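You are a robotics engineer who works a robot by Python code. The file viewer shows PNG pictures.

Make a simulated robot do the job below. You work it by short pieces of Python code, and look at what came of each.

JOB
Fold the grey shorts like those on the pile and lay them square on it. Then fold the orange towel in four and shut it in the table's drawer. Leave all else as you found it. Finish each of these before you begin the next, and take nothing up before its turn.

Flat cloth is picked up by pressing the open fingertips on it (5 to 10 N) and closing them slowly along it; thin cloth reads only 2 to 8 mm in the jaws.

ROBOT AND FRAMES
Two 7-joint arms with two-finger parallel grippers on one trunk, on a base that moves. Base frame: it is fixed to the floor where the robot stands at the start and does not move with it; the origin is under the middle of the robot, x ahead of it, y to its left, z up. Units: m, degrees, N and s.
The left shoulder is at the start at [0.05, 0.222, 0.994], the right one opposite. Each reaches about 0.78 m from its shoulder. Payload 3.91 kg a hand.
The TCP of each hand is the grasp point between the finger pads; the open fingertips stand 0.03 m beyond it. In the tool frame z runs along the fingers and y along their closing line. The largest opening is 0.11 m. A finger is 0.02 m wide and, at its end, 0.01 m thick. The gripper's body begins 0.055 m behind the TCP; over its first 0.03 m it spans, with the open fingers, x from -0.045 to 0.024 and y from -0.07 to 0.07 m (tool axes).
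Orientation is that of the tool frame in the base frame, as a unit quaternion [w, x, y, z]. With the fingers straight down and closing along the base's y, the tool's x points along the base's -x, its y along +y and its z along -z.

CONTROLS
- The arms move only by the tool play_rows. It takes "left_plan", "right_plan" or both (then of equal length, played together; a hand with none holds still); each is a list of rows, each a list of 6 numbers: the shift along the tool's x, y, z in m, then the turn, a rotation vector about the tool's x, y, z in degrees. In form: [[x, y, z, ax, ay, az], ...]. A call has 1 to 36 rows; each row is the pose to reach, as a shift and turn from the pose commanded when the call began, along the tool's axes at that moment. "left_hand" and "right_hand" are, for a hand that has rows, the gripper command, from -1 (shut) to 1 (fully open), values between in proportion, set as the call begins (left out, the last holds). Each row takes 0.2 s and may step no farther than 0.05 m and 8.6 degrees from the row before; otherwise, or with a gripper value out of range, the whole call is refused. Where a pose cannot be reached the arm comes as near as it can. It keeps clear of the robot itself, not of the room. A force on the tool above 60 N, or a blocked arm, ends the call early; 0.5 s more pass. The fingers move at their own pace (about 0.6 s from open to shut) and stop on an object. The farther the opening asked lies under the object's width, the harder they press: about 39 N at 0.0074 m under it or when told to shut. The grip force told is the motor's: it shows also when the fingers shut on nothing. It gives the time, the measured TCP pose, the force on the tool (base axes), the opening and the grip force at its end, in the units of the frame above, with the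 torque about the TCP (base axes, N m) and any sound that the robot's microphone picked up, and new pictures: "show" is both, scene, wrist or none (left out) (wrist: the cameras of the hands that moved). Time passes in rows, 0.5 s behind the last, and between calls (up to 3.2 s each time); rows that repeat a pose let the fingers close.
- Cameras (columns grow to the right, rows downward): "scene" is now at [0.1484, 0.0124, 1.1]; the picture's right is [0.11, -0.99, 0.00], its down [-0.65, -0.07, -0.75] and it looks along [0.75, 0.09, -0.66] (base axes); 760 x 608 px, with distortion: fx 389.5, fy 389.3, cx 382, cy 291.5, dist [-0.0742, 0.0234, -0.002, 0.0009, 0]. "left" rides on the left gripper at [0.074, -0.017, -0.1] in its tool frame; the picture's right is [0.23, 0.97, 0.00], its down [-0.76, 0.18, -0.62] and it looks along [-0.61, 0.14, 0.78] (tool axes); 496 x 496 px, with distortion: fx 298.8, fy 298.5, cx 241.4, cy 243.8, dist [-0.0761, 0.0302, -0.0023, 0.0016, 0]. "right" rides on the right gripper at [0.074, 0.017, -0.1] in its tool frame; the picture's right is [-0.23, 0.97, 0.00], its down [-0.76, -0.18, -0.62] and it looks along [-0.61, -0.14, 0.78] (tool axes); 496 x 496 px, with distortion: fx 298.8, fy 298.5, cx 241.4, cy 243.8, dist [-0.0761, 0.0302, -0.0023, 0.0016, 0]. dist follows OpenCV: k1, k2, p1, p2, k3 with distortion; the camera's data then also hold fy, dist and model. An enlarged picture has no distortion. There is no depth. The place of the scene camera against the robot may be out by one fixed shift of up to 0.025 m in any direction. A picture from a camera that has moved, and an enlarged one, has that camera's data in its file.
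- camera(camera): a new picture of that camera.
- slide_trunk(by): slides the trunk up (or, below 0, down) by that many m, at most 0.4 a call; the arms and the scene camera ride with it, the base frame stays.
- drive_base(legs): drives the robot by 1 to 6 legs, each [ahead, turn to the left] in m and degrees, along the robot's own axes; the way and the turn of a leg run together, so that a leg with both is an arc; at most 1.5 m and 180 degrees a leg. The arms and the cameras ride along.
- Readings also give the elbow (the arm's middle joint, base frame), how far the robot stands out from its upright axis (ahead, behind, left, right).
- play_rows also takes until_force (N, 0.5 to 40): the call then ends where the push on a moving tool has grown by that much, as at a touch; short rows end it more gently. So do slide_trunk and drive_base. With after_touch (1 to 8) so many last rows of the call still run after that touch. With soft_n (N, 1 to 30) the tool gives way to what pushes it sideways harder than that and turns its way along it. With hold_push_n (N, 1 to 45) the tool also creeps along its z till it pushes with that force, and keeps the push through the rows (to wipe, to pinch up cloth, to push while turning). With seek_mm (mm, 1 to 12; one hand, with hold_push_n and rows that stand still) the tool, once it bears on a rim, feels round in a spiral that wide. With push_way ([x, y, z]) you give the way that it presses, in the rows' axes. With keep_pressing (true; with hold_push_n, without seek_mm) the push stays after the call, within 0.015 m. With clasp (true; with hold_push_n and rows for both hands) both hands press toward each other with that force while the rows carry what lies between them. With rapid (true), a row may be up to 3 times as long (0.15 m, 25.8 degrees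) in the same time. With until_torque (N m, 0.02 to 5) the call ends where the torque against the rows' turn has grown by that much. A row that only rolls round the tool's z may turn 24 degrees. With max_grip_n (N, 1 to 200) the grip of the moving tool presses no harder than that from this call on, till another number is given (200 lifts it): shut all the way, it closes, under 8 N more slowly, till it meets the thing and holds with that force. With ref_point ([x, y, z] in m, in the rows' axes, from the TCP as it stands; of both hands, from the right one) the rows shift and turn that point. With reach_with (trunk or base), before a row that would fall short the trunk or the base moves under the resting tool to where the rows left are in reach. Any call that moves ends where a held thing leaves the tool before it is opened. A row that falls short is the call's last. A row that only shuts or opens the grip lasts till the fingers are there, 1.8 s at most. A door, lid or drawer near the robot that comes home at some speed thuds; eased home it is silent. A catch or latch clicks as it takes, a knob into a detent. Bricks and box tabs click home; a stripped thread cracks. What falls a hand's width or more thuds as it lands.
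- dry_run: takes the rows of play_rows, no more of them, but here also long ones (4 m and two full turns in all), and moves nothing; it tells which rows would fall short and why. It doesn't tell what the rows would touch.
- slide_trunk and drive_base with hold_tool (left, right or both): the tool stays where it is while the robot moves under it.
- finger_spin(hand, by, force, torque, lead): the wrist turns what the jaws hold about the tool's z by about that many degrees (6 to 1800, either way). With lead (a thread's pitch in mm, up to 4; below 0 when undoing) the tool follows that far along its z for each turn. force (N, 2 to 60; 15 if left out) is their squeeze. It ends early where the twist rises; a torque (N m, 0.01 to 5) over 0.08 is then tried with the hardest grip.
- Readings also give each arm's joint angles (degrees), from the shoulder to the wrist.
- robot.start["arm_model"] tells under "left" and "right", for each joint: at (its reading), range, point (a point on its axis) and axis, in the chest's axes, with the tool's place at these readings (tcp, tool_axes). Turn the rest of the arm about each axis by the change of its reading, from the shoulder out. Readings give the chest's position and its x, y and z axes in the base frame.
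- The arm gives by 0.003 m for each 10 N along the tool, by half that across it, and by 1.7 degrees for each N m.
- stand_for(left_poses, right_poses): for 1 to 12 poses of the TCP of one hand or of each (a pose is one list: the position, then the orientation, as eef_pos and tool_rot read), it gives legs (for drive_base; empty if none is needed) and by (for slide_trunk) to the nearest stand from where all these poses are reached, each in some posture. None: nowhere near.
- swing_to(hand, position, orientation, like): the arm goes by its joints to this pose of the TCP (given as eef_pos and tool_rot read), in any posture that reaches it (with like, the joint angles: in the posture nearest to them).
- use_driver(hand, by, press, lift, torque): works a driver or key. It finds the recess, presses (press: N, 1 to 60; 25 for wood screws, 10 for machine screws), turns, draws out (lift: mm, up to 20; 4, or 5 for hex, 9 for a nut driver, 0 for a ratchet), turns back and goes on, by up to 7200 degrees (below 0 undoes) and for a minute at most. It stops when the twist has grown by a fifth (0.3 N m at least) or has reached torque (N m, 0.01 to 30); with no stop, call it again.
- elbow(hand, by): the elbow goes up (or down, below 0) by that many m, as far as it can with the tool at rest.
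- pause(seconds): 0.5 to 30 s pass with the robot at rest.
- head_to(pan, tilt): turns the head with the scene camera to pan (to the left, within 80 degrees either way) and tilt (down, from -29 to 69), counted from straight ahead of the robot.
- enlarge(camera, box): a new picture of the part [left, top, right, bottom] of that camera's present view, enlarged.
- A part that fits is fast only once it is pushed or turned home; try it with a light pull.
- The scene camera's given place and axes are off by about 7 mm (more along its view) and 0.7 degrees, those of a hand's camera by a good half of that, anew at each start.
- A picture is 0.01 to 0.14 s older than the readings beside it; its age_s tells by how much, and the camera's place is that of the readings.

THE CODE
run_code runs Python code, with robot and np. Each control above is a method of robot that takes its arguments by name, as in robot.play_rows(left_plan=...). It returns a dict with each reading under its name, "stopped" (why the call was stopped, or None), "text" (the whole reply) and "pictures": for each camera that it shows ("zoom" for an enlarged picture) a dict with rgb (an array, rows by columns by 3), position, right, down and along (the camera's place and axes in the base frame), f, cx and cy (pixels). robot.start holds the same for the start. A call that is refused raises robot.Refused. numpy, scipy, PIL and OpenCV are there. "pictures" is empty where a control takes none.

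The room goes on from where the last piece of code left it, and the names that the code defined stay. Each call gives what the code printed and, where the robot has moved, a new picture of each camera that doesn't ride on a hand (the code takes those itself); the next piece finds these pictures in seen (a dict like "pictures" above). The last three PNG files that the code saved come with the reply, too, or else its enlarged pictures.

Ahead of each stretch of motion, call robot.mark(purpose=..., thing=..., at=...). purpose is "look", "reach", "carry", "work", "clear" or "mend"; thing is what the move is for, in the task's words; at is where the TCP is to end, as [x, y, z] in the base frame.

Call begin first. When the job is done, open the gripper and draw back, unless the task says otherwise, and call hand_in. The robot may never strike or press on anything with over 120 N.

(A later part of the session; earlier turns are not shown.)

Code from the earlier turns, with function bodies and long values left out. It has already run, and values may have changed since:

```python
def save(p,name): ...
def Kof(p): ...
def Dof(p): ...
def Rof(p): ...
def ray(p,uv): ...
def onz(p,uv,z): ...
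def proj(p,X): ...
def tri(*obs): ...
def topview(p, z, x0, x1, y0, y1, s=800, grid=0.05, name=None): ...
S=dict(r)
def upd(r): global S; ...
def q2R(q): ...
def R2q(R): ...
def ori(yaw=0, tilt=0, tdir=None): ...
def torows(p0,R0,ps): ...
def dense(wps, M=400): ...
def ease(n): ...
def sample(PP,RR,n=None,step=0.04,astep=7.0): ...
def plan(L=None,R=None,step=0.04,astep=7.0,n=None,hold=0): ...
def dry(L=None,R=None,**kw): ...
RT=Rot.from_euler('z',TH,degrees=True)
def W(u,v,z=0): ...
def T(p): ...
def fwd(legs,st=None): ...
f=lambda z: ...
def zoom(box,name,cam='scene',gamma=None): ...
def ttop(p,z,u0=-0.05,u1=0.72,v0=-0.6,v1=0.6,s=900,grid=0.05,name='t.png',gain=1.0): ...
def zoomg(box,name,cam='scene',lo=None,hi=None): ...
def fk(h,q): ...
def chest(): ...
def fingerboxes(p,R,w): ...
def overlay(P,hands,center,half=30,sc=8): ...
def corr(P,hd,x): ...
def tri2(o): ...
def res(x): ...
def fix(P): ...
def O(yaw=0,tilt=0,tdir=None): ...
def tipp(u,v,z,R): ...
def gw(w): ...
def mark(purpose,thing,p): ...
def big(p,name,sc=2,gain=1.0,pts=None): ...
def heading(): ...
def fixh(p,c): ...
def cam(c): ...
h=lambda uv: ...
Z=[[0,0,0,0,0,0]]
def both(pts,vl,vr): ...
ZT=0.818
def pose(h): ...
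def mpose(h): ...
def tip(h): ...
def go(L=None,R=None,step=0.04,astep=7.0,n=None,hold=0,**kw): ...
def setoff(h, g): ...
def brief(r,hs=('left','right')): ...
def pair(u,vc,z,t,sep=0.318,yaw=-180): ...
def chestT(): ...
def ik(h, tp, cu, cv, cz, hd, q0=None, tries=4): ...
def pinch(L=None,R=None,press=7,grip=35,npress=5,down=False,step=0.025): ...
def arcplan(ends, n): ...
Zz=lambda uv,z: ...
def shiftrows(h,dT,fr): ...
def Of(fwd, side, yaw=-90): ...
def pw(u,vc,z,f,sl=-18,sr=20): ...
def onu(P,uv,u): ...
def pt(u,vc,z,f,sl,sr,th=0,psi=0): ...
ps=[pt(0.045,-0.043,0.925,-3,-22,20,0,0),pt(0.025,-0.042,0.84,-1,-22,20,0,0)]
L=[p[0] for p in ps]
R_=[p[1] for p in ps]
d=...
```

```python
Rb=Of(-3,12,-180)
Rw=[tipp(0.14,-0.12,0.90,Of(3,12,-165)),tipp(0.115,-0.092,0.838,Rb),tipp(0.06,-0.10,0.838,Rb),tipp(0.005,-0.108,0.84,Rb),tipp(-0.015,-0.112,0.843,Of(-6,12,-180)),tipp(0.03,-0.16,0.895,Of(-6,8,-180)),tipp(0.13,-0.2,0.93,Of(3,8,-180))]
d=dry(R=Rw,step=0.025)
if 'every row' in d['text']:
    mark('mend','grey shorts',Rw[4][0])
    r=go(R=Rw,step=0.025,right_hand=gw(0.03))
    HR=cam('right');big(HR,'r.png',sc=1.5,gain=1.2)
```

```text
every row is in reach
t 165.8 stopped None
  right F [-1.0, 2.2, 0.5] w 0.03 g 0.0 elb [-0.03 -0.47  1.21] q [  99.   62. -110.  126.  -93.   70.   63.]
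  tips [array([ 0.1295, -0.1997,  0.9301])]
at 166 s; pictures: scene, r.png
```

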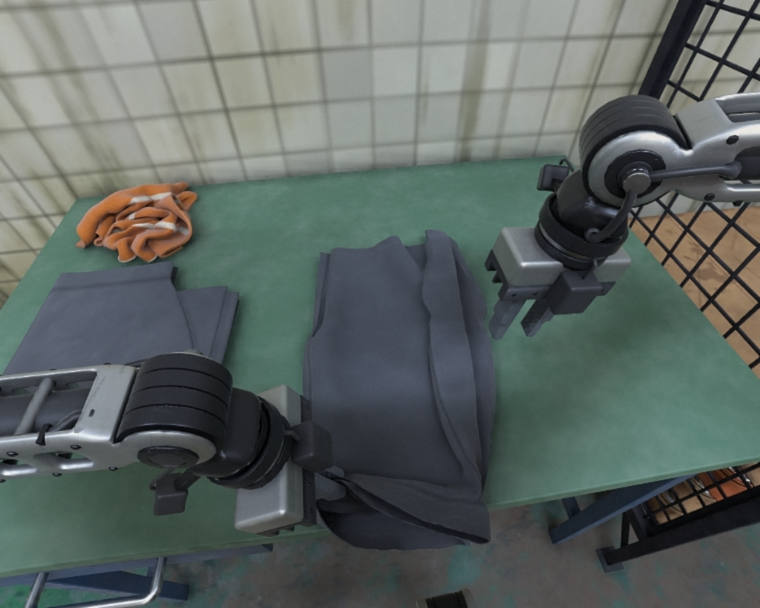

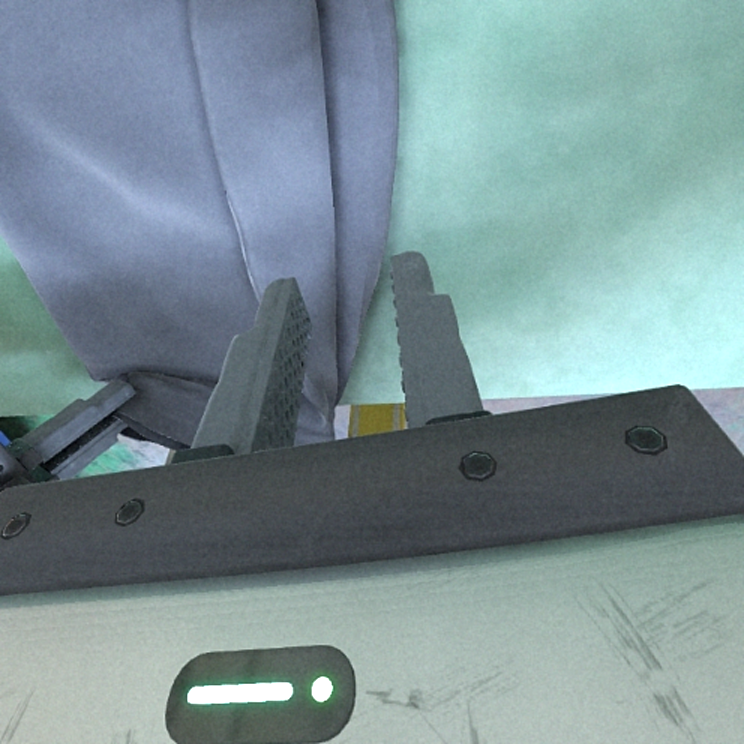

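```python
Rb=Of(0,0,-98)
Rw=[tipp(0.22,-0.12,0.89,Of(0,3,-115)),tipp(0.245,-0.095,0.834,Rb),tipp(0.24,-0.15,0.833,Rb),tipp(0.235,-0.21,0.835,Rb),tipp(0.232,-0.26,0.835,Rb),tipp(0.235,-0.31,0.88,Of(3,0,-105)),tipp(0.25,-0.33,0.92,Of(6,0,-120))]
d=dry(R=Rw,step=0.025,astep=8)
if 'every row' in d['text']:
    mark('mend','grey shorts',Rw[4][0])
    r=go(R=Rw,step=0.025,astep=8,right_hand=1)
    P13=cam('scene'); ttop(P13,ZT+0.012,u0=-0.08,u1=0.55,v0=-0.35,v1=0.15,s=1400,gain=1.5)
    HR=cam('right');big(HR,'r.png',sc=1.5,gain=1.2)
```

```text
every row is in reach
t 171.0 stopped None
  right F [0.7, 0.9, -1.6] w 0.11 g 0.0 elb [-0.02 -0.47  1.21] q [ 100.   60. -112.   95.  -90.   70.  -25.]
  tips [array([ 0.2502, -0.3299,  0.9208])]
at 171 s; pictures: scene, t.png, r.png
```

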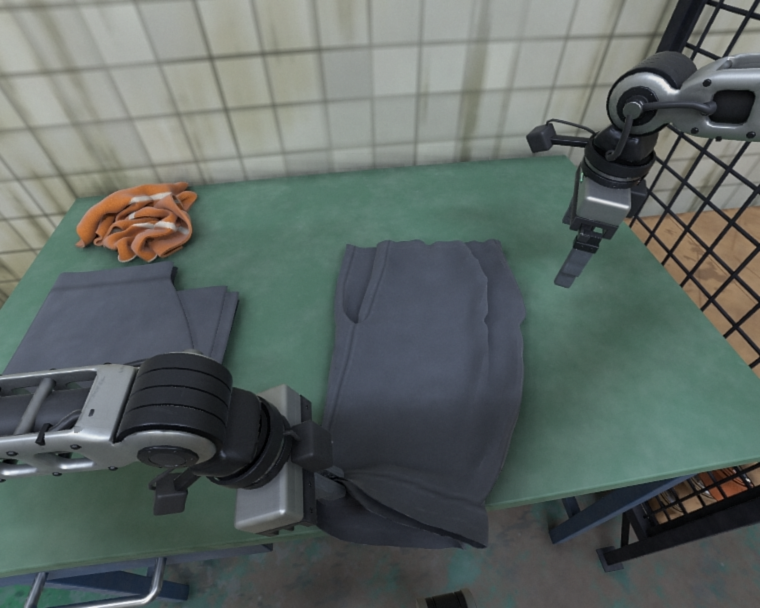

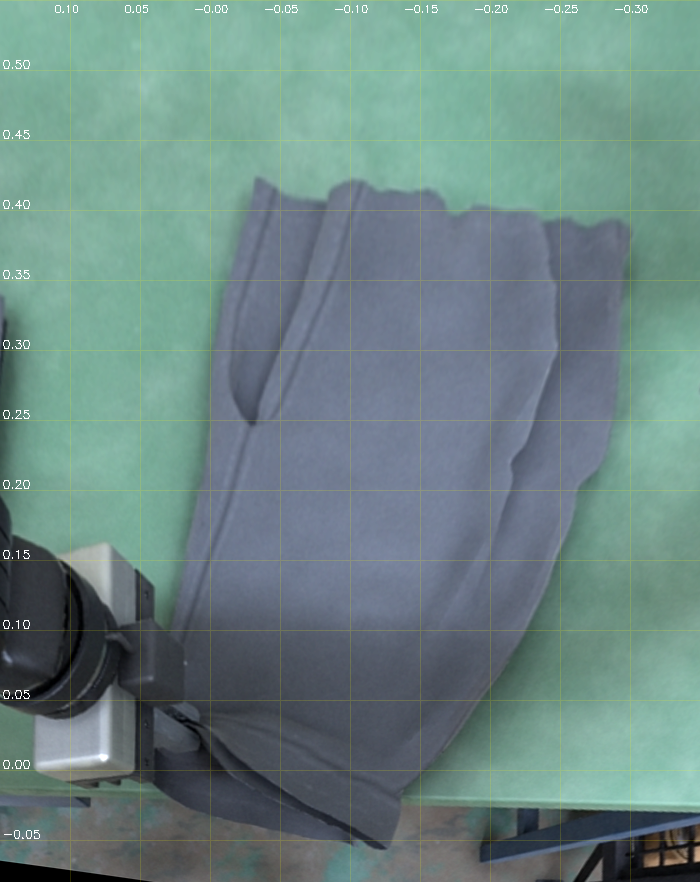

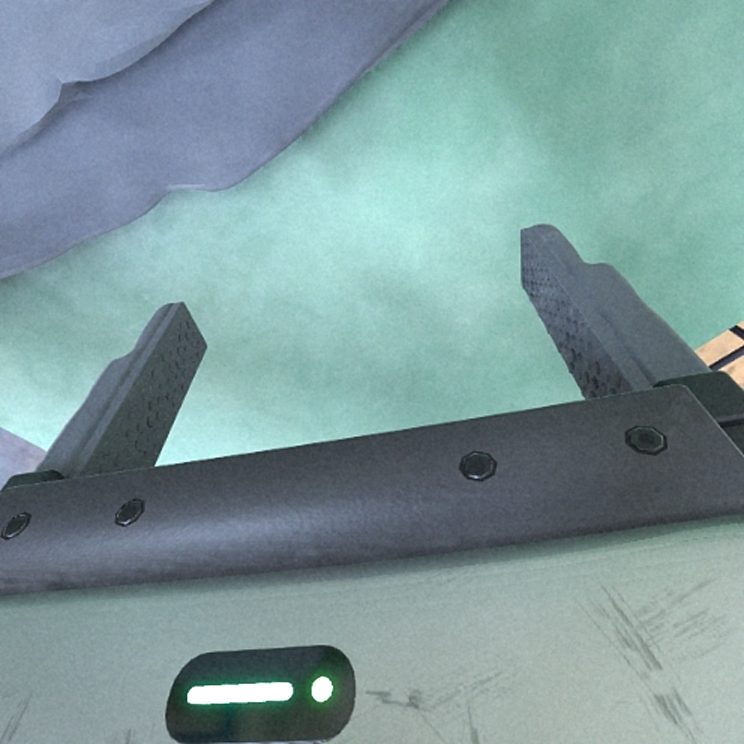

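```python
RR=O(-190,25,-10); gR=tipp(0.385,-0.095,0.832,RR); hR=(gR[0]-RR.apply([0,0,0.06]),RR)
mark('reach','grey shorts',hR[0])
r=go(R=[hR],astep=8,right_hand=gw(0.05))
HR=cam('right');big(HR,'r.png',pts=fingerboxes(*gR,0.05),gain=1.2)
```

```text
t 173.6 stopped None
  right F [-0.2, -0.1, -1.0] w 0.0499 g 0.1 elb [ 0.11 -0.3   1.17] q [  87.   19. -107.   78. -114.   65.   78.]
  tips [array([ 0.3586, -0.09  ,  0.8854])]
at 174 s; pictures: scene, r.png
```

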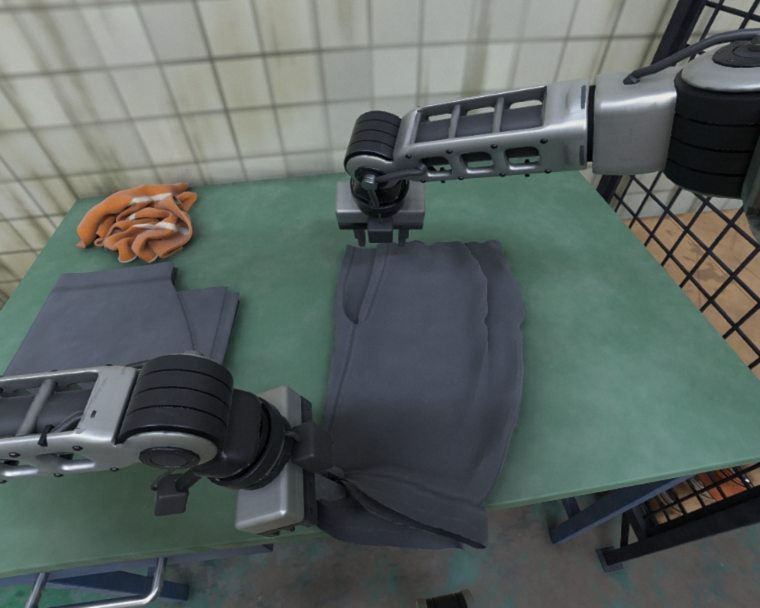

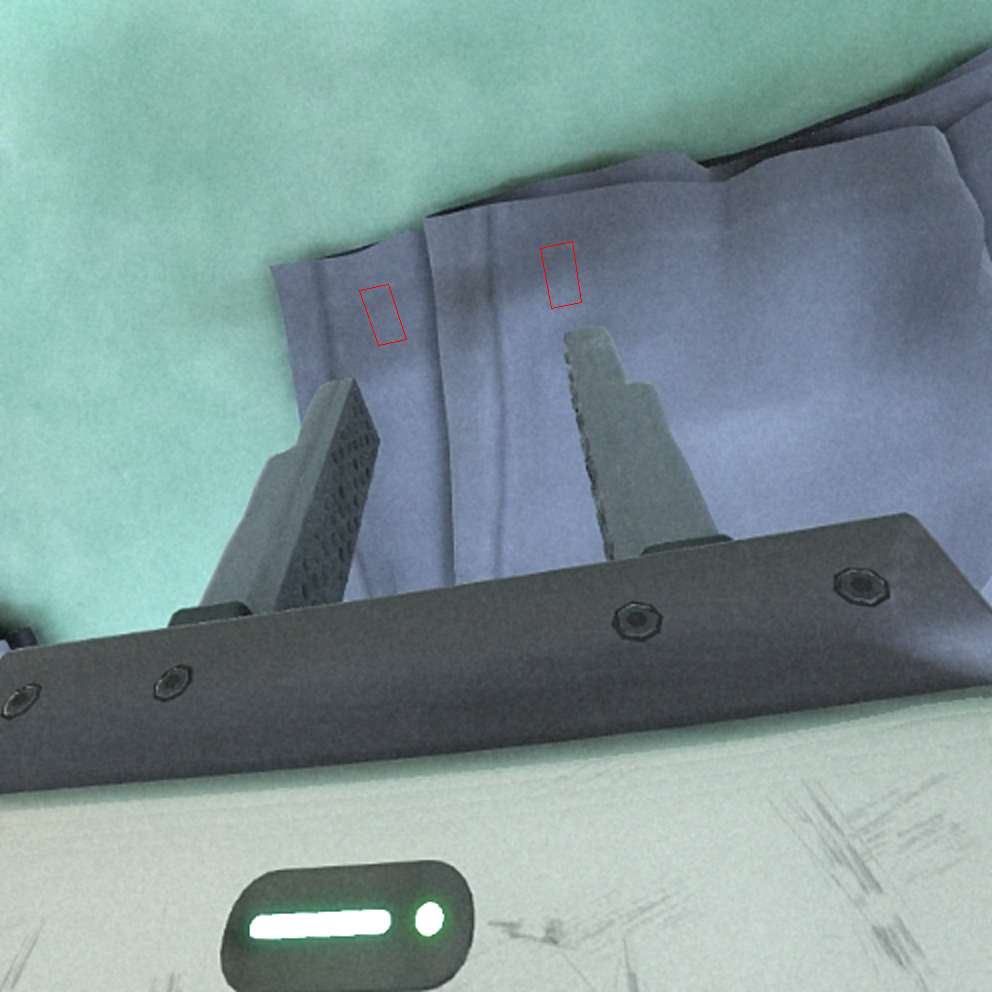

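```python
gR=tipp(0.384,-0.097,0.8325,RR)
mark('reach','grey shorts',gR[0])
r=go(R=[gR],step=0.025)
r=upd(robot.play_rows(right_plan=Z*4,right_hand=-1)); brief(r,['right']); print(tip('right'))
big(cam('right'),'r1.png',sc=1.5,gain=1.2)
if S['right_gripper_width']>0.0015:
    mark('work','grey shorts',W(0.385,-0.075,0.885))
    r=go(R=[tipp(0.386,-0.088,0.852,RR),tipp(0.388,-0.072,0.858,RR)],step=0.015)
    big(cam('right'),'r2.png',sc=1.5,gain=1.2)
```

```text
t 174.9 stopped None
  right F [0.1, 0.9, 1.0] w 0.0499 g 0.0 elb [ 0.11 -0.28  1.14] q [  81.   14. -107.   64. -115.   58.   72.]
  tips [array([ 0.384 , -0.0979,  0.832 ])]
t 176.2 stopped None
  right F [0.5, 1.8, 1.4] w 0.0023 g 36.8 elb [ 0.11 -0.28  1.14] q [  81.   14. -107.   64. -115.   58.   72.]
[ 0.3838 -0.0976  0.8325]
t 177.3 stopped None
  right F [0.1, 0.1, -1.0] w 0.0023 g 37.4 elb [ 0.11 -0.26  1.15] q [  84.   11. -108.   63. -112.   61.   73.]
  tips [array([ 0.3877, -0.0724,  0.8581])]
at 177 s; pictures: scene, r1.png, r2.png
```

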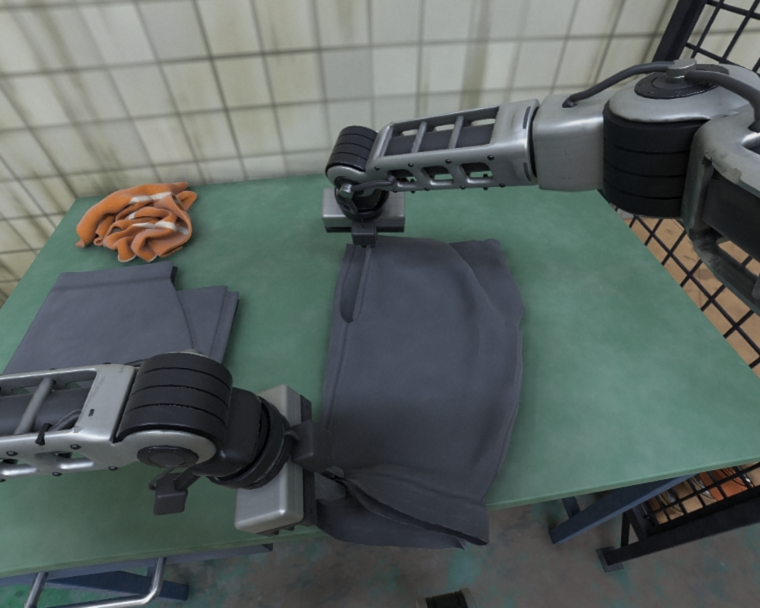

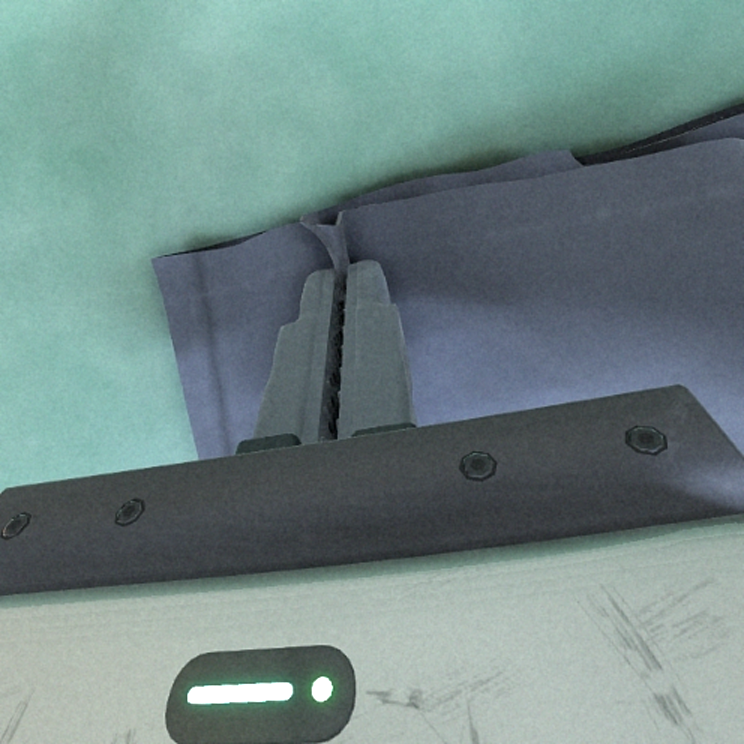

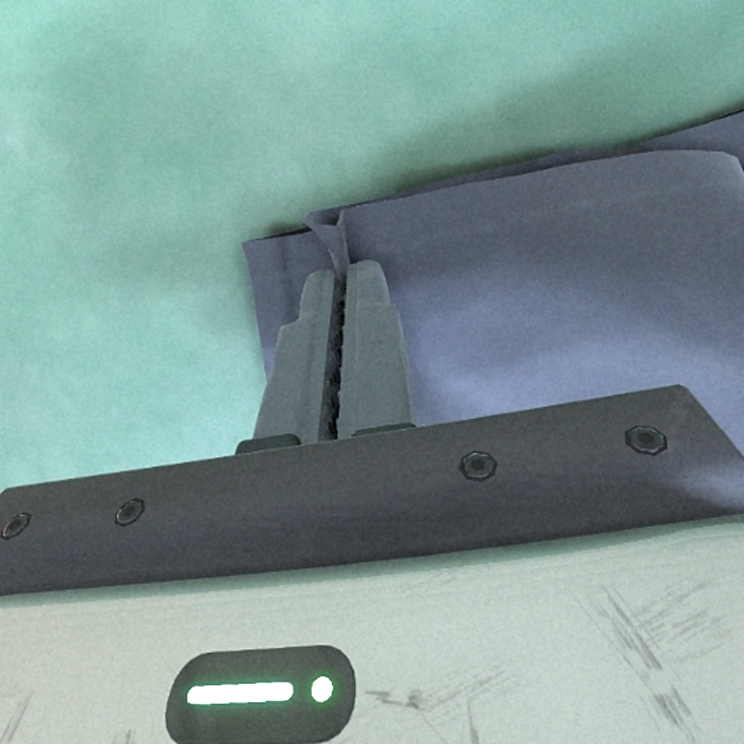

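```python
Za=fix(zoomg([410,225,550,365],'z1.png')); Zb=fix(zoomg([390,340,560,550],'z2.png'))
Zr=fixh(zoomg([330,40,496,206],'z3.png','right'),'right')
```

```text
at 177 s; pictures: z1.png, z2.png, z3.png
```

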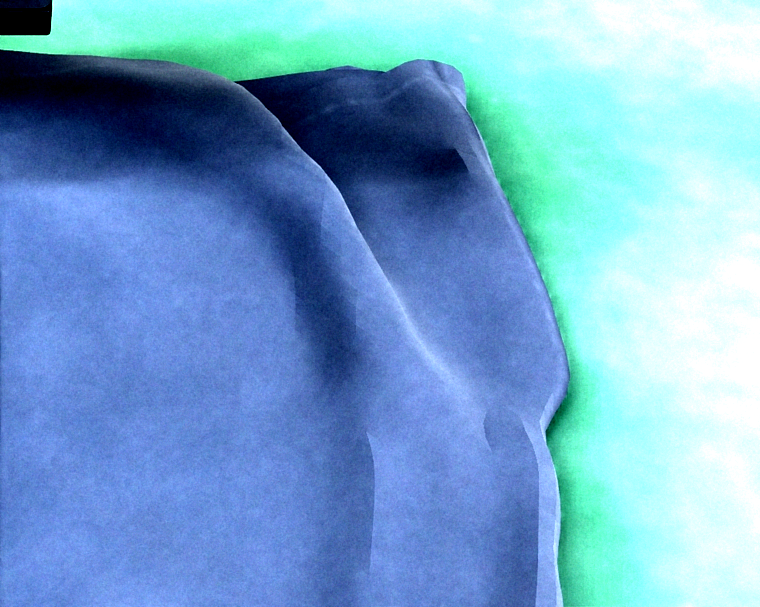

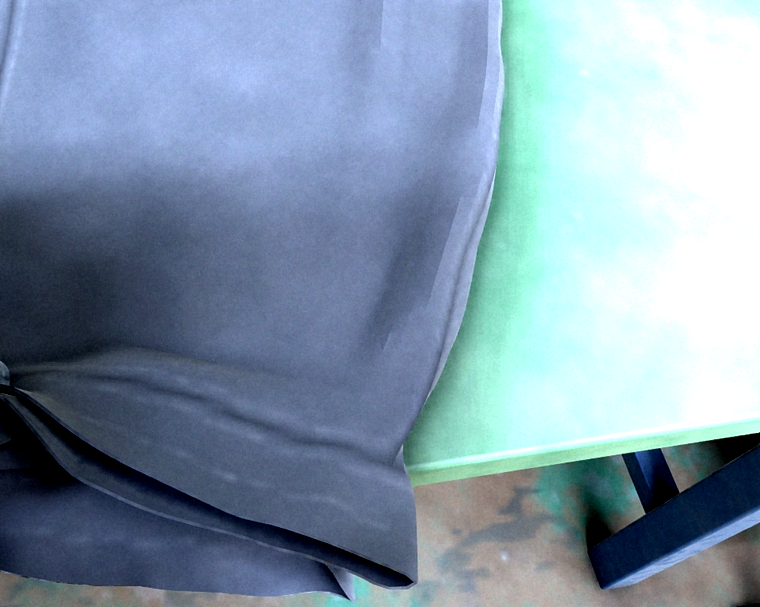

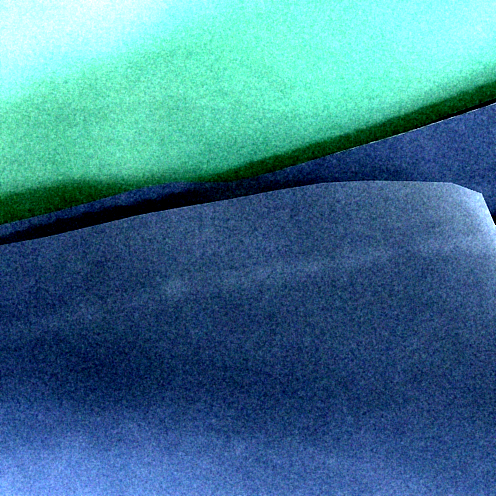

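```python
mark('work','grey shorts',W(0.38,-0.04,0.867))
r=go(R=[tipp(0.39,-0.05,0.852,RR),tipp(0.392,-0.04,0.838,RR)],step=0.015)
mark('clear','grey shorts',W(0.2,-0.24,0.95))
r=upd(robot.play_rows(right_plan=Z*2,right_hand=gw(0.035)))
Rw=[tipp(0.375,-0.04,0.89,RR),tipp(0.22,-0.2,0.95,O(-140,18,20)),tipp(0.10,-0.25,0.95,O(-112,18,45))]
r=go(R=Rw,astep=8)
P13=cam('scene'); ttop(P13,ZT+0.012,u0=-0.08,u1=0.55,v0=-0.35,v1=0.15,s=1400,gain=1.5)
HR=cam('right');big(HR,'r.png',sc=1.5,gain=1.2)
Za=fix(zoomg([310,450,510,570],'z1.png'))
```

```text
t 178.8 stopped None
  right F [-0.3, -0.5, 1.2] w 0.0023 g 37.1 elb [ 0.11 -0.22  1.14] q [  81.    4. -108.   54. -112.   59.   72.]
  tips [array([ 0.3925, -0.0391,  0.8374])]
t 182.7 stopped None
  right F [1.4, 1.7, -0.2] w 0.0355 g 0.1 elb [-0.14 -0.51  1.19] q [ 101.   85. -110.  138.  -98.   66.  -14.]
  tips [array([ 0.0997, -0.2491,  0.9507])]
at 183 s; pictures: scene, t.png, r.png, z1.png
```

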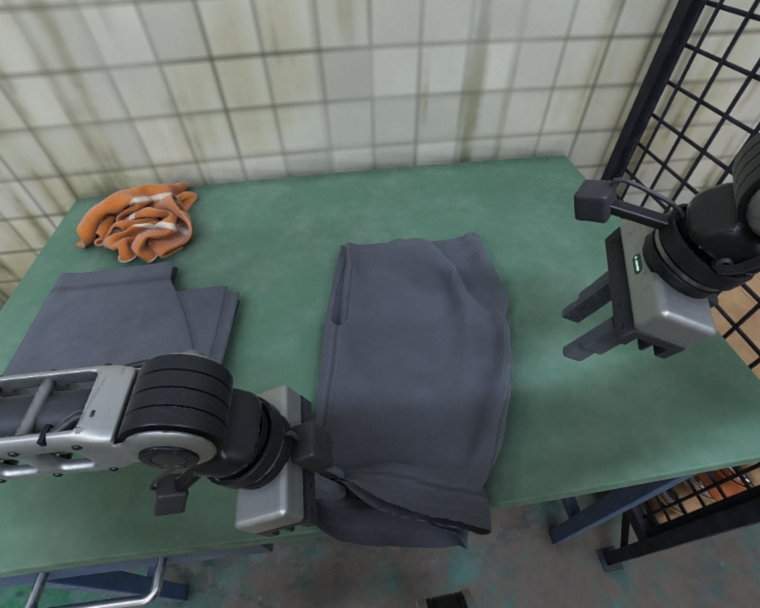

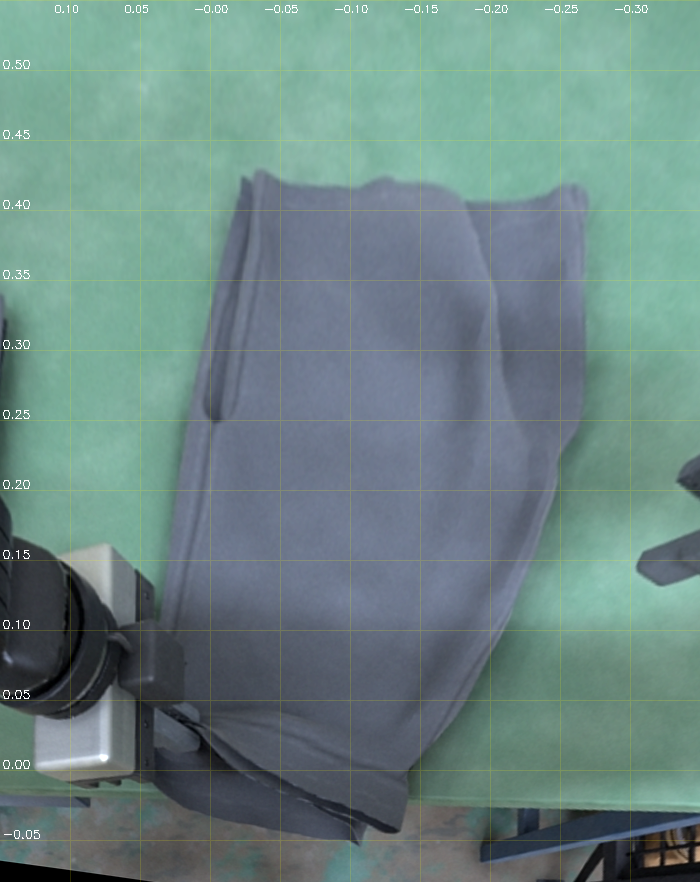

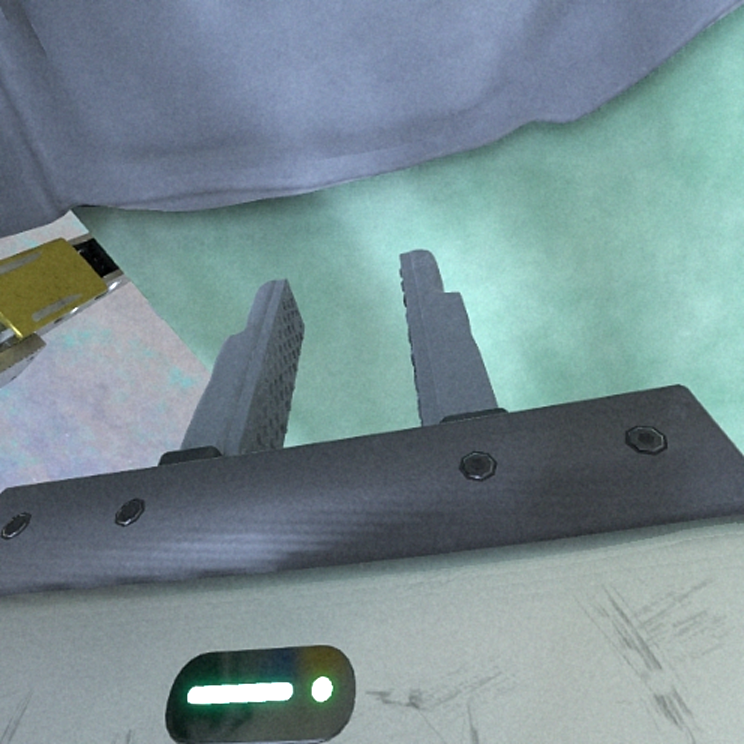

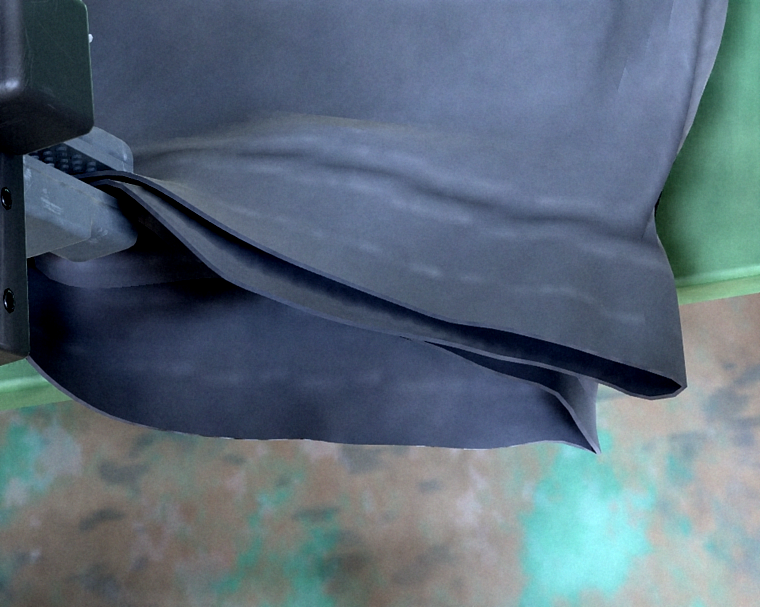

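```python
print(T(onz(Za,[(598,452),(686,388),(450,445)],0.825)),T(onz(Za,[(720,278),(30,390)],ZT)))
RR=Of(22,27,-96)
yv=RT.inv().apply(RR.apply([0,1,0])); print(yv)
far=np.array([-0.008,-0.089,0.835]); cen=far-0.0375*yv; print(cen)
gR=tipp(*cen,RR); hR=tipp(-0.025,-0.125,0.875,Of(8,24,-98))
d=dry(R=[hR,gR],step=0.025)
```

```text
[[-0.0545 -0.1092  0.825 ]
 [-0.0442 -0.1374  0.825 ]
 [-0.0468 -0.0705  0.825 ]] [[-0.0188 -0.1584  0.818 ]
 [-0.015   0.0413  0.818 ]]
[ 0.9399 -0.0931  0.3286]
[-0.0432 -0.0855  0.8227]
right hand would fall short: row 3, 4, 5, 6, 7, 8, 9, 10, 11, 12 (row 3: joint 4 at its end (1 is at the shoulder); short by 0.024 m and 2.0 degrees; no clear posture reaches the last pose from here; it does with the base -0.1 m ahead and 0.0 to the left; it does with the tool turned by [10.0, 7.0, 8.0] degrees about the base axes; with reach_with the robot looks for a place from which the rows are in reach)
at 183 s; pictures: scene
```

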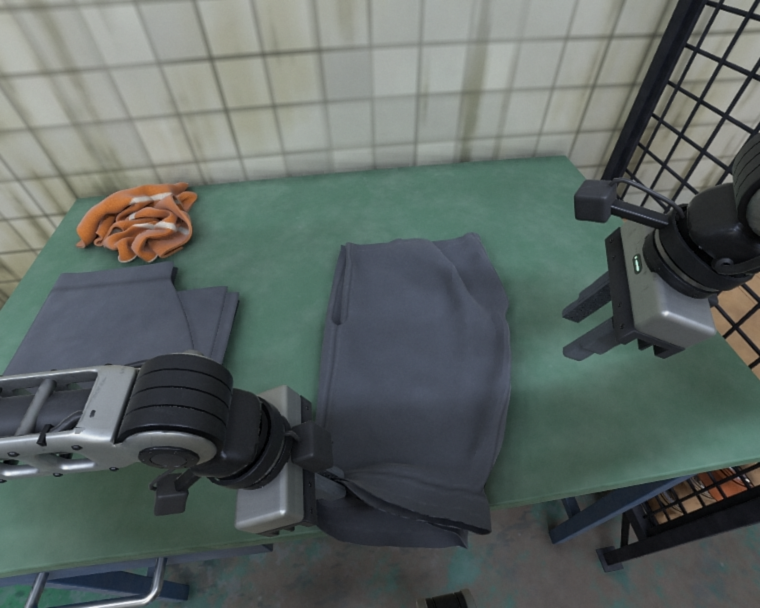

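```python
print(S['trunk travel left (down, up)'])
c0,hd=chestT()
for f,sd in((22,27),(16,22),(14,18)):
    RR=Of(f,sd,-96); yv=RT.inv().apply(RR.apply([0,1,0])); cen=far-0.0375*yv
    for cz in(c0[2],1.238):
        e,q,pts=ik('right',tipp(*cen,RR),c0[0],c0[1],cz,hd); print(f,sd,round(cz,3),round(e,1),np.round(q),pts[5])
        e,q,pts=ik('right',tipp(-0.025,-0.10,0.865,Of(4,sd-4,-98)),c0[0],c0[1],cz,hd); print('   hover',round(e,1),np.round(q))
```

```text
[-0.433, 0.049]
22 27 1.191 27.2 [ -47.   17.  -15.  142. -158.   63.  -73.] [-0.1088 -0.1899  0.9758]
   hover 31.2 [  19.   54.  -55.  142. -125.   78.  -13.]
22 27 1.238 0.0 [ -48.   17.  -16.  139. -162.   59.  -72.] [-0.1166 -0.1854  1.0044]
   hover 4.4 [  35.   60.  -85.  142. -141.   62.   -0.]
16 22 1.191 34.4 [ -17.   42.  -43.  142. -162.   72.  -31.] [-0.0764 -0.1665  0.994 ]
   hover 31.8 [  24.   49.  -60.  142. -128.   87.   -7.]
16 22 1.238 12.1 [ -40.   21.  -20.  140. -162.   71.  -61.] [-0.0933 -0.1813  1.0194]
   hover 6.1 [  16.   52.  -64.  142. -142.   79.   -7.]
14 18 1.191 34.2 [  14.   47.  -73.  142. -162.   79.   -5.] [-0.0705 -0.1405  1.0062]
   hover 30.2 [  36.   46.  -71.  142. -128.   90.    2.]
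14 18 1.238 16.2 [  13.   52.  -76.  140. -162.   71.   -5.] [-0.0752 -0.1573  1.0345]
   hover 5.6 [  51.   51. -100.  142. -141.   73.   13.]
at 183 s; pictures: none, as the robot has not moved
```

```python
mark('reach','grey shorts',W(-0.03,-0.11,0.86))
r=upd(robot.drive_base(legs=[[-0.09,0]],hold_tool='both')); brief(r); print(chestT(),tip('left'),tip('right'))
RR=Of(20,22,-96); yv=RT.inv().apply(RR.apply([0,1,0])); cen=far-0.0375*yv
gR=tipp(*cen,RR); hR=tipp(-0.045,-0.105,0.872,Of(14,21,-98))
d=dry(R=[hR,gR],step=0.025)
if 'every row' in d['text']:
    r=go(R=[hR],step=0.035,right_hand=gw(0.075))
    HR=cam('right');big(HR,'r.png',pts=fingerboxes(*gR,0.075),gain=1.2)
```

```text
t 185.2 stopped None
  left F [-1.3, 0.7, -1.3] w 0.0062 g 5.7 elb [-0.04  0.37  1.06] q [ 60.  34. -85. 113.  68. -67. -12.]
  right F [-0.6, 0.8, 0.3] w 0.0355 g 0.1 elb [-0.16 -0.49  1.21] q [ 103.   71. -111.  119.  -91.   62.  -20.]
(array([-0.3186,  0.0038,  1.1908]), np.float64(-0.2922859961321578)) [0.0256 0.0135 0.8404] [ 0.0998 -0.2503  0.9509]
right hand would fall short: row 7, 8, 9, 10 (row 7: joint 4 at its end (1 is at the shoulder); short by 0.01 m and 1.0 degrees; another posture of the arm reaches the last pose; with reach_with the robot looks for a place from which the rows are in reach)
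at 185 s; pictures: scene
```

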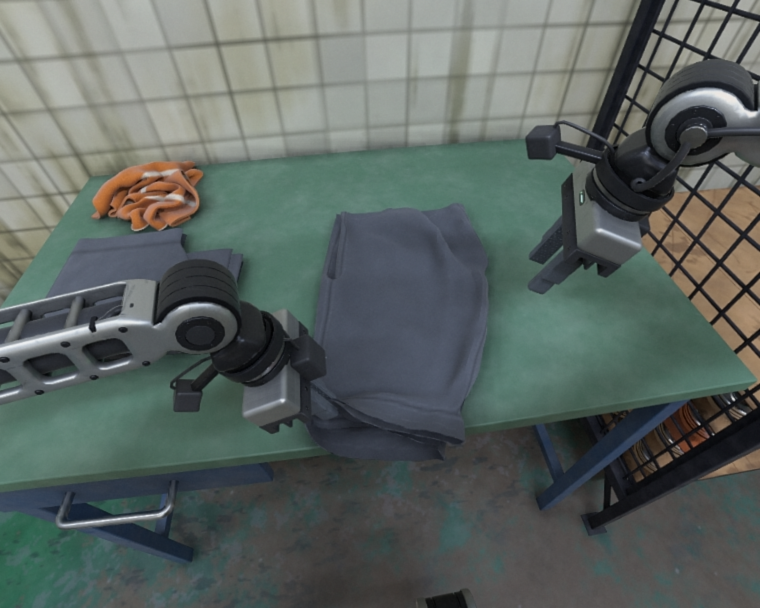

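```python
hR=tipp(-0.03,-0.10,0.868,Of(6,18,-98))
d=dry(R=[hR,gR],step=0.025)
if 'every row' in d['text']:
    r=go(R=[hR],step=0.035,right_hand=gw(0.075))
    HR=cam('right');big(HR,'r.png',pts=fingerboxes(*gR,0.075),gain=1.2)
```

```text
every row is in reach
t 187.3 stopped None
  right F [-1.3, -0.8, -0.3] w 0.0753 g 0.1 elb [-0.07 -0.44  1.17] q [  87.   51. -116.  137. -121.   54.   10.]
  tips [array([-0.0303, -0.0994,  0.868 ])]
at 187 s; pictures: scene, r.png
```

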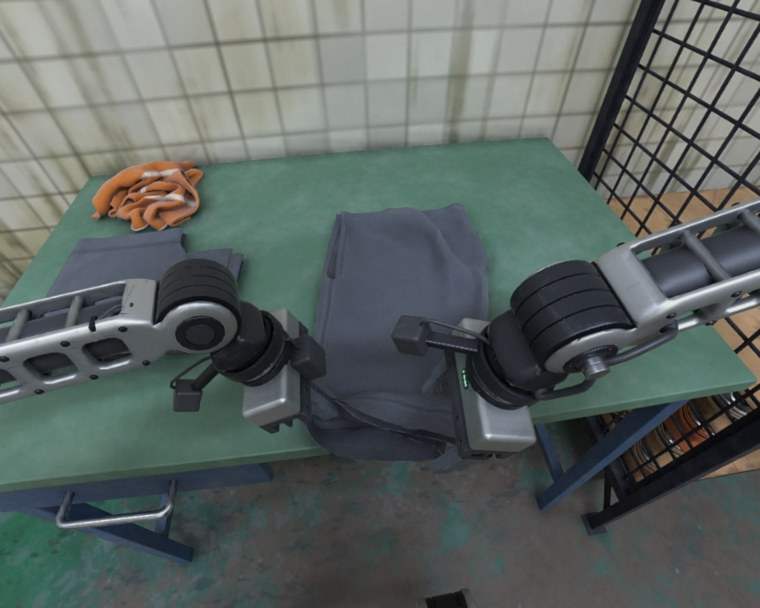

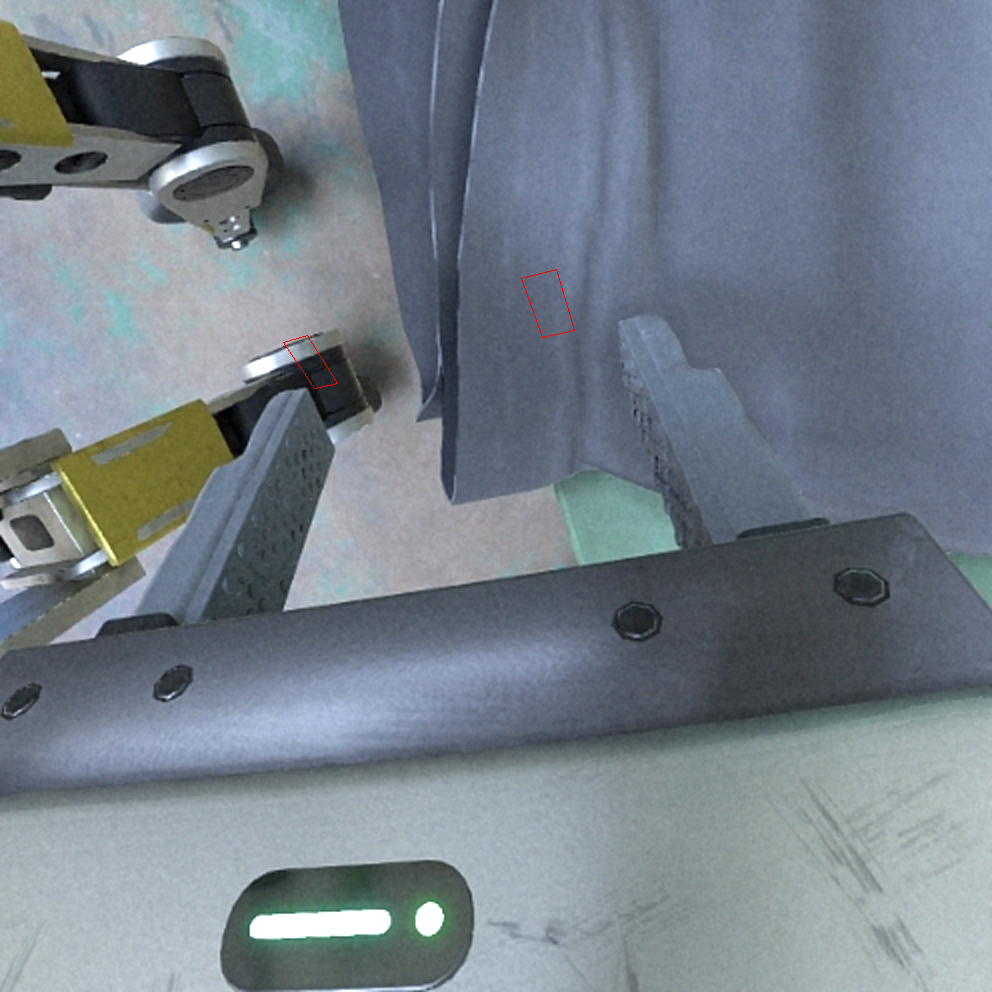

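```python
far=np.array([-0.003,-0.093,0.836]); cen=far-0.0375*yv; gR=tipp(*cen,RR)
mark('reach','grey shorts',gR[0])
r=go(R=[gR],step=0.02)
r=upd(robot.play_rows(right_plan=shiftrows('right',0.031*yv+[0,0,-0.001],[0.5,0.9,1,1,1]),right_hand=-1)); brief(r); print(tip('left'),tip('right'))
big(cam('right'),'r.png',sc=1.5,gain=1.2)
Za=fix(zoomg([290,360,510,480],'z1.png'))
```

```text
t 188.6 stopped None
  right F [0.4, 0.7, 0.3] w 0.0753 g 0.2 elb [-0.09 -0.44  1.11] q [  70.   52. -119.  139. -160.   55.   21.]
  tips [array([-0.0387, -0.0903,  0.8244])]
t 189.7 stopped None
  left F [-0.8, 0.8, -1.5] w 0.0062 g 5.7 elb [-0.04  0.37  1.06] q [ 60.  34. -85. 113.  68. -67. -12.]
  right F [-1.9, 0.0, -0.1] w 0.0055 g 38.8 elb [-0.08 -0.44  1.13] q [  76.   52. -119.  136. -152.   51.   17.]
[0.0252 0.0133 0.8407] [-0.0093 -0.0934  0.8329]
at 190 s; pictures: scene, r.png, z1.png
```

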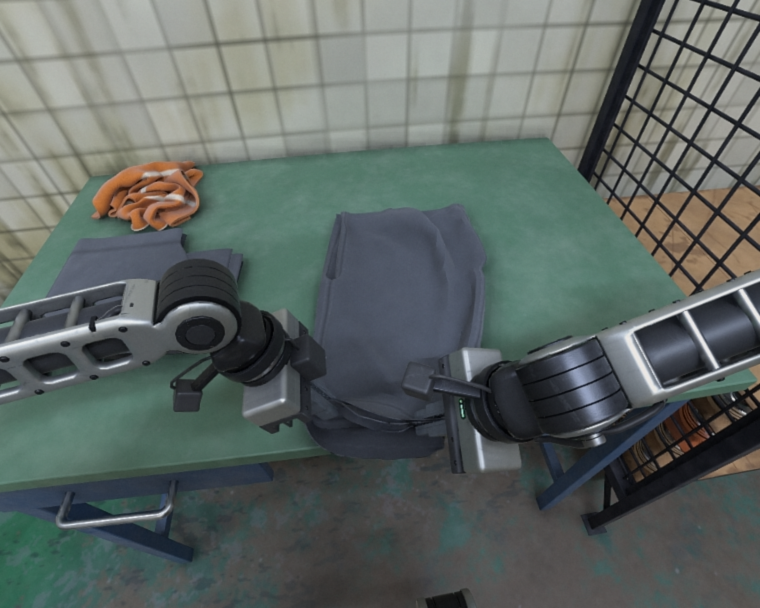

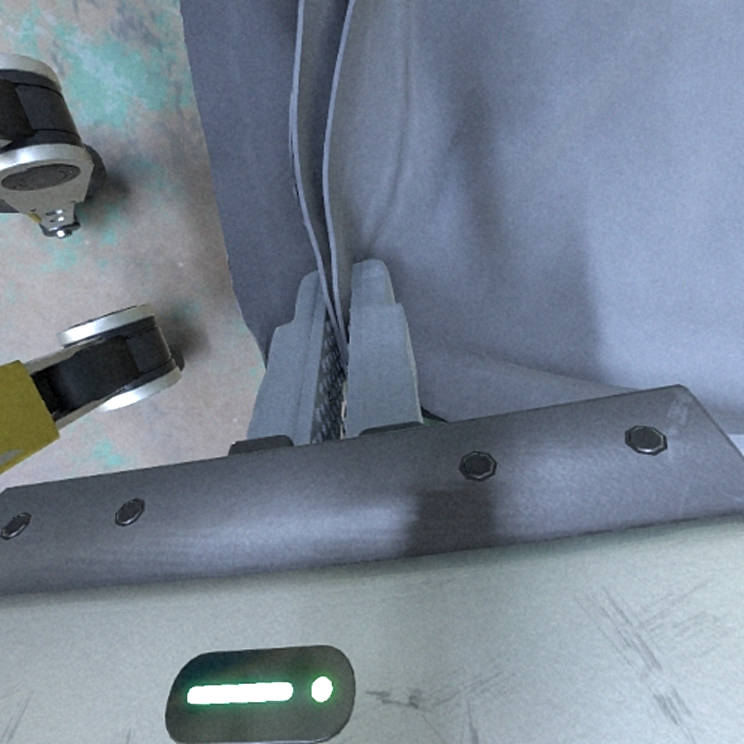

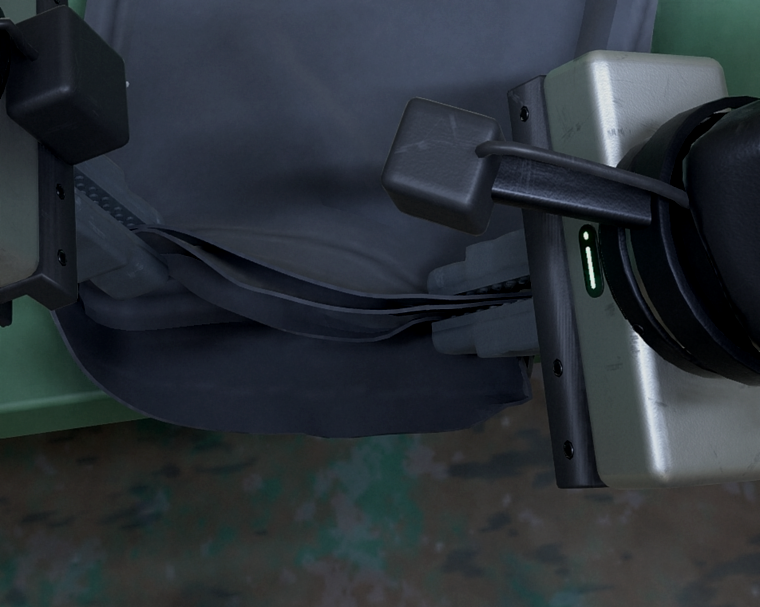

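```python
SEP=0.111
ps=[pt(0.035,-0.042,0.94,6,-22,22,0,13),pt(0.09,-0.048,1.045,8,-21,21,0,9)]
L=[p[0] for p in ps];R_=[p[1] for p in ps]
d=dry(L=L,R=R_,step=0.025)
if 'every row' in d['text']:
    mark('work','grey shorts',L[-1][0])
    r=go(L=L,R=R_,step=0.025)
    r=upd(robot.drive_base(legs=[[0.09,0]],hold_tool='both')); brief(r); print(chestT(),tip('left'),tip('right'))
    HL=cam('left');HR=cam('right');big(HL,'l.png',sc=1.5,gain=1.2);big(HR,'r.png',sc=1.5,gain=1.2)
```

```text
every row is in reach
t 192.3 stopped None
  left F [-0.8, 0.2, -2.5] w 0.0059 g 5.0 elb [0.   0.35 1.16] q [ 83.  29. -70. 107.  90. -85. -24.]
  right F [-1.2, 0.1, -3.2] w 0.0055 g 39.7 elb [-0.08 -0.44  1.26] q [ 110.   51. -101.  122.  -80.   66.  -13.]
  tips [array([0.0986, 0.0066, 1.045 ]), array([ 0.082 , -0.1027,  1.045 ])]
t 194.9 stopped None
  left F [2.4, 0.3, -1.0] w 0.0059 g 4.9 elb [0.09 0.37 1.17] q [ 84.  32. -71. 126.  89. -84.  -7.]
  right F [1.0, 0.5, -1.5] w 0.0055 g 38.8 elb [-0.02 -0.46  1.26] q [ 114.   57. -100.  141.  -82.   66.    2.]
(array([-0.2289,  0.0034,  1.1902]), np.float64(-0.39118217467559546)) [0.0984 0.0063 1.0447] [ 0.0819 -0.1038  1.0451]
at 195 s; pictures: scene, l.png, r.png
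```

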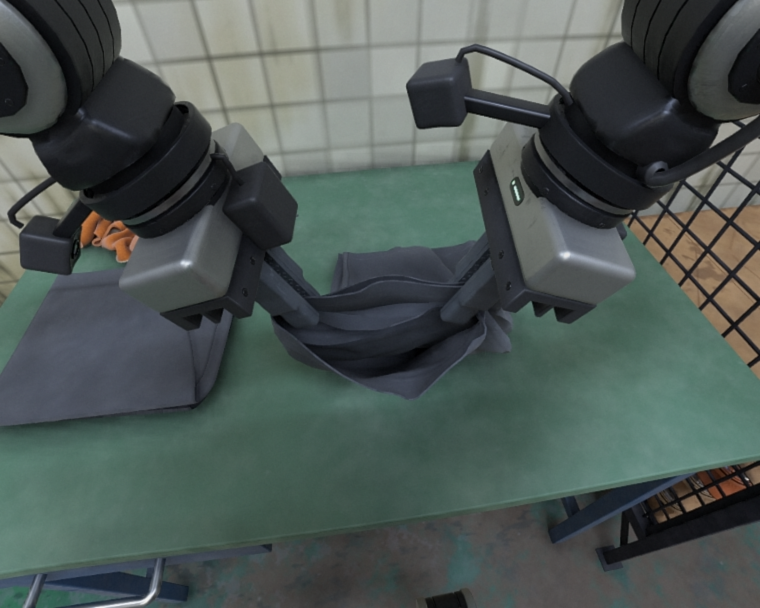

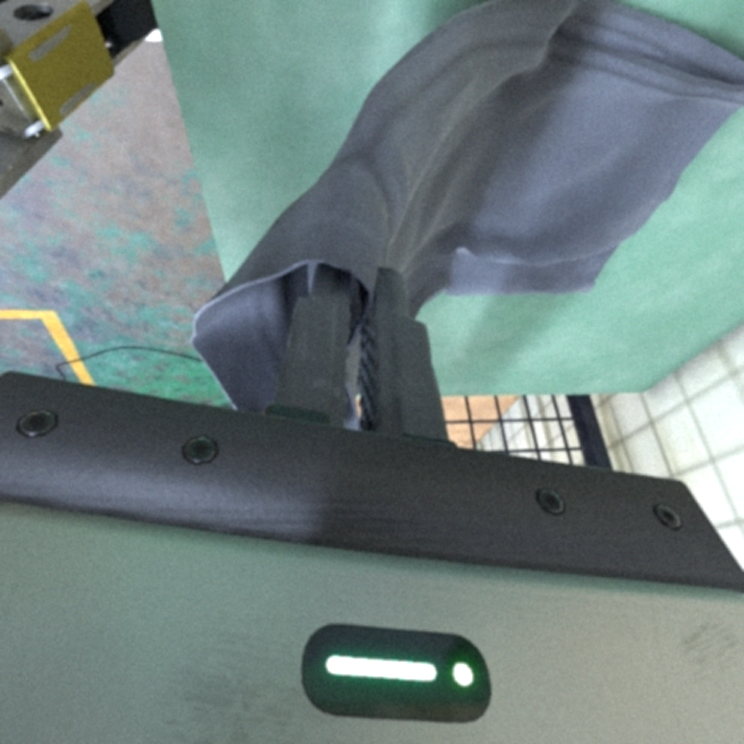

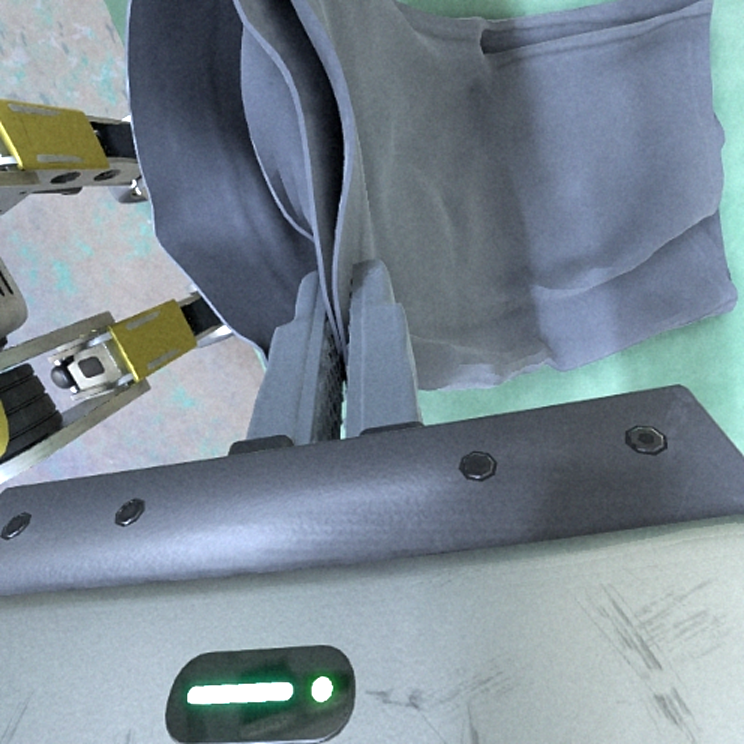

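```python
hh=lambda uv:(np.array(uv)/1.5-0.17)
print(T(onz(HR,hh([(712,2),(737,295),(483,45),(555,370)]),0.828)))
P13=cam('scene'); print(T(onz(P13,[(340,253),(470,243)],0.828)))
ps=[pt(0.20,-0.063,1.06,18,-20,20,0,8),pt(0.32,-0.08,1.0,30,-20,18,0,8),pt(0.405,-0.092,0.91,38,-22,14,0,8),pt(0.432,-0.096,0.862,40,-22,14,0,8)]
L=[p[0] for p in ps];R_=[p[1] for p in ps]
e=pt(0.475,-0.102,0.868,46,-22,14,0,8)
d=dry(L=L+[e[0]],R=R_+[e[1]],step=0.025)
```

```text
[[ 0.4035 -0.0297  0.828 ]
 [ 0.3933 -0.2575  0.828 ]
 [ 0.2337  0.0023  0.828 ]
 [ 0.2195 -0.2607  0.828 ]]
[[ 0.4026 -0.0223  0.828 ]
 [ 0.3891 -0.2507  0.828 ]]
every row is in reach
at 195 s; pictures: scene
```

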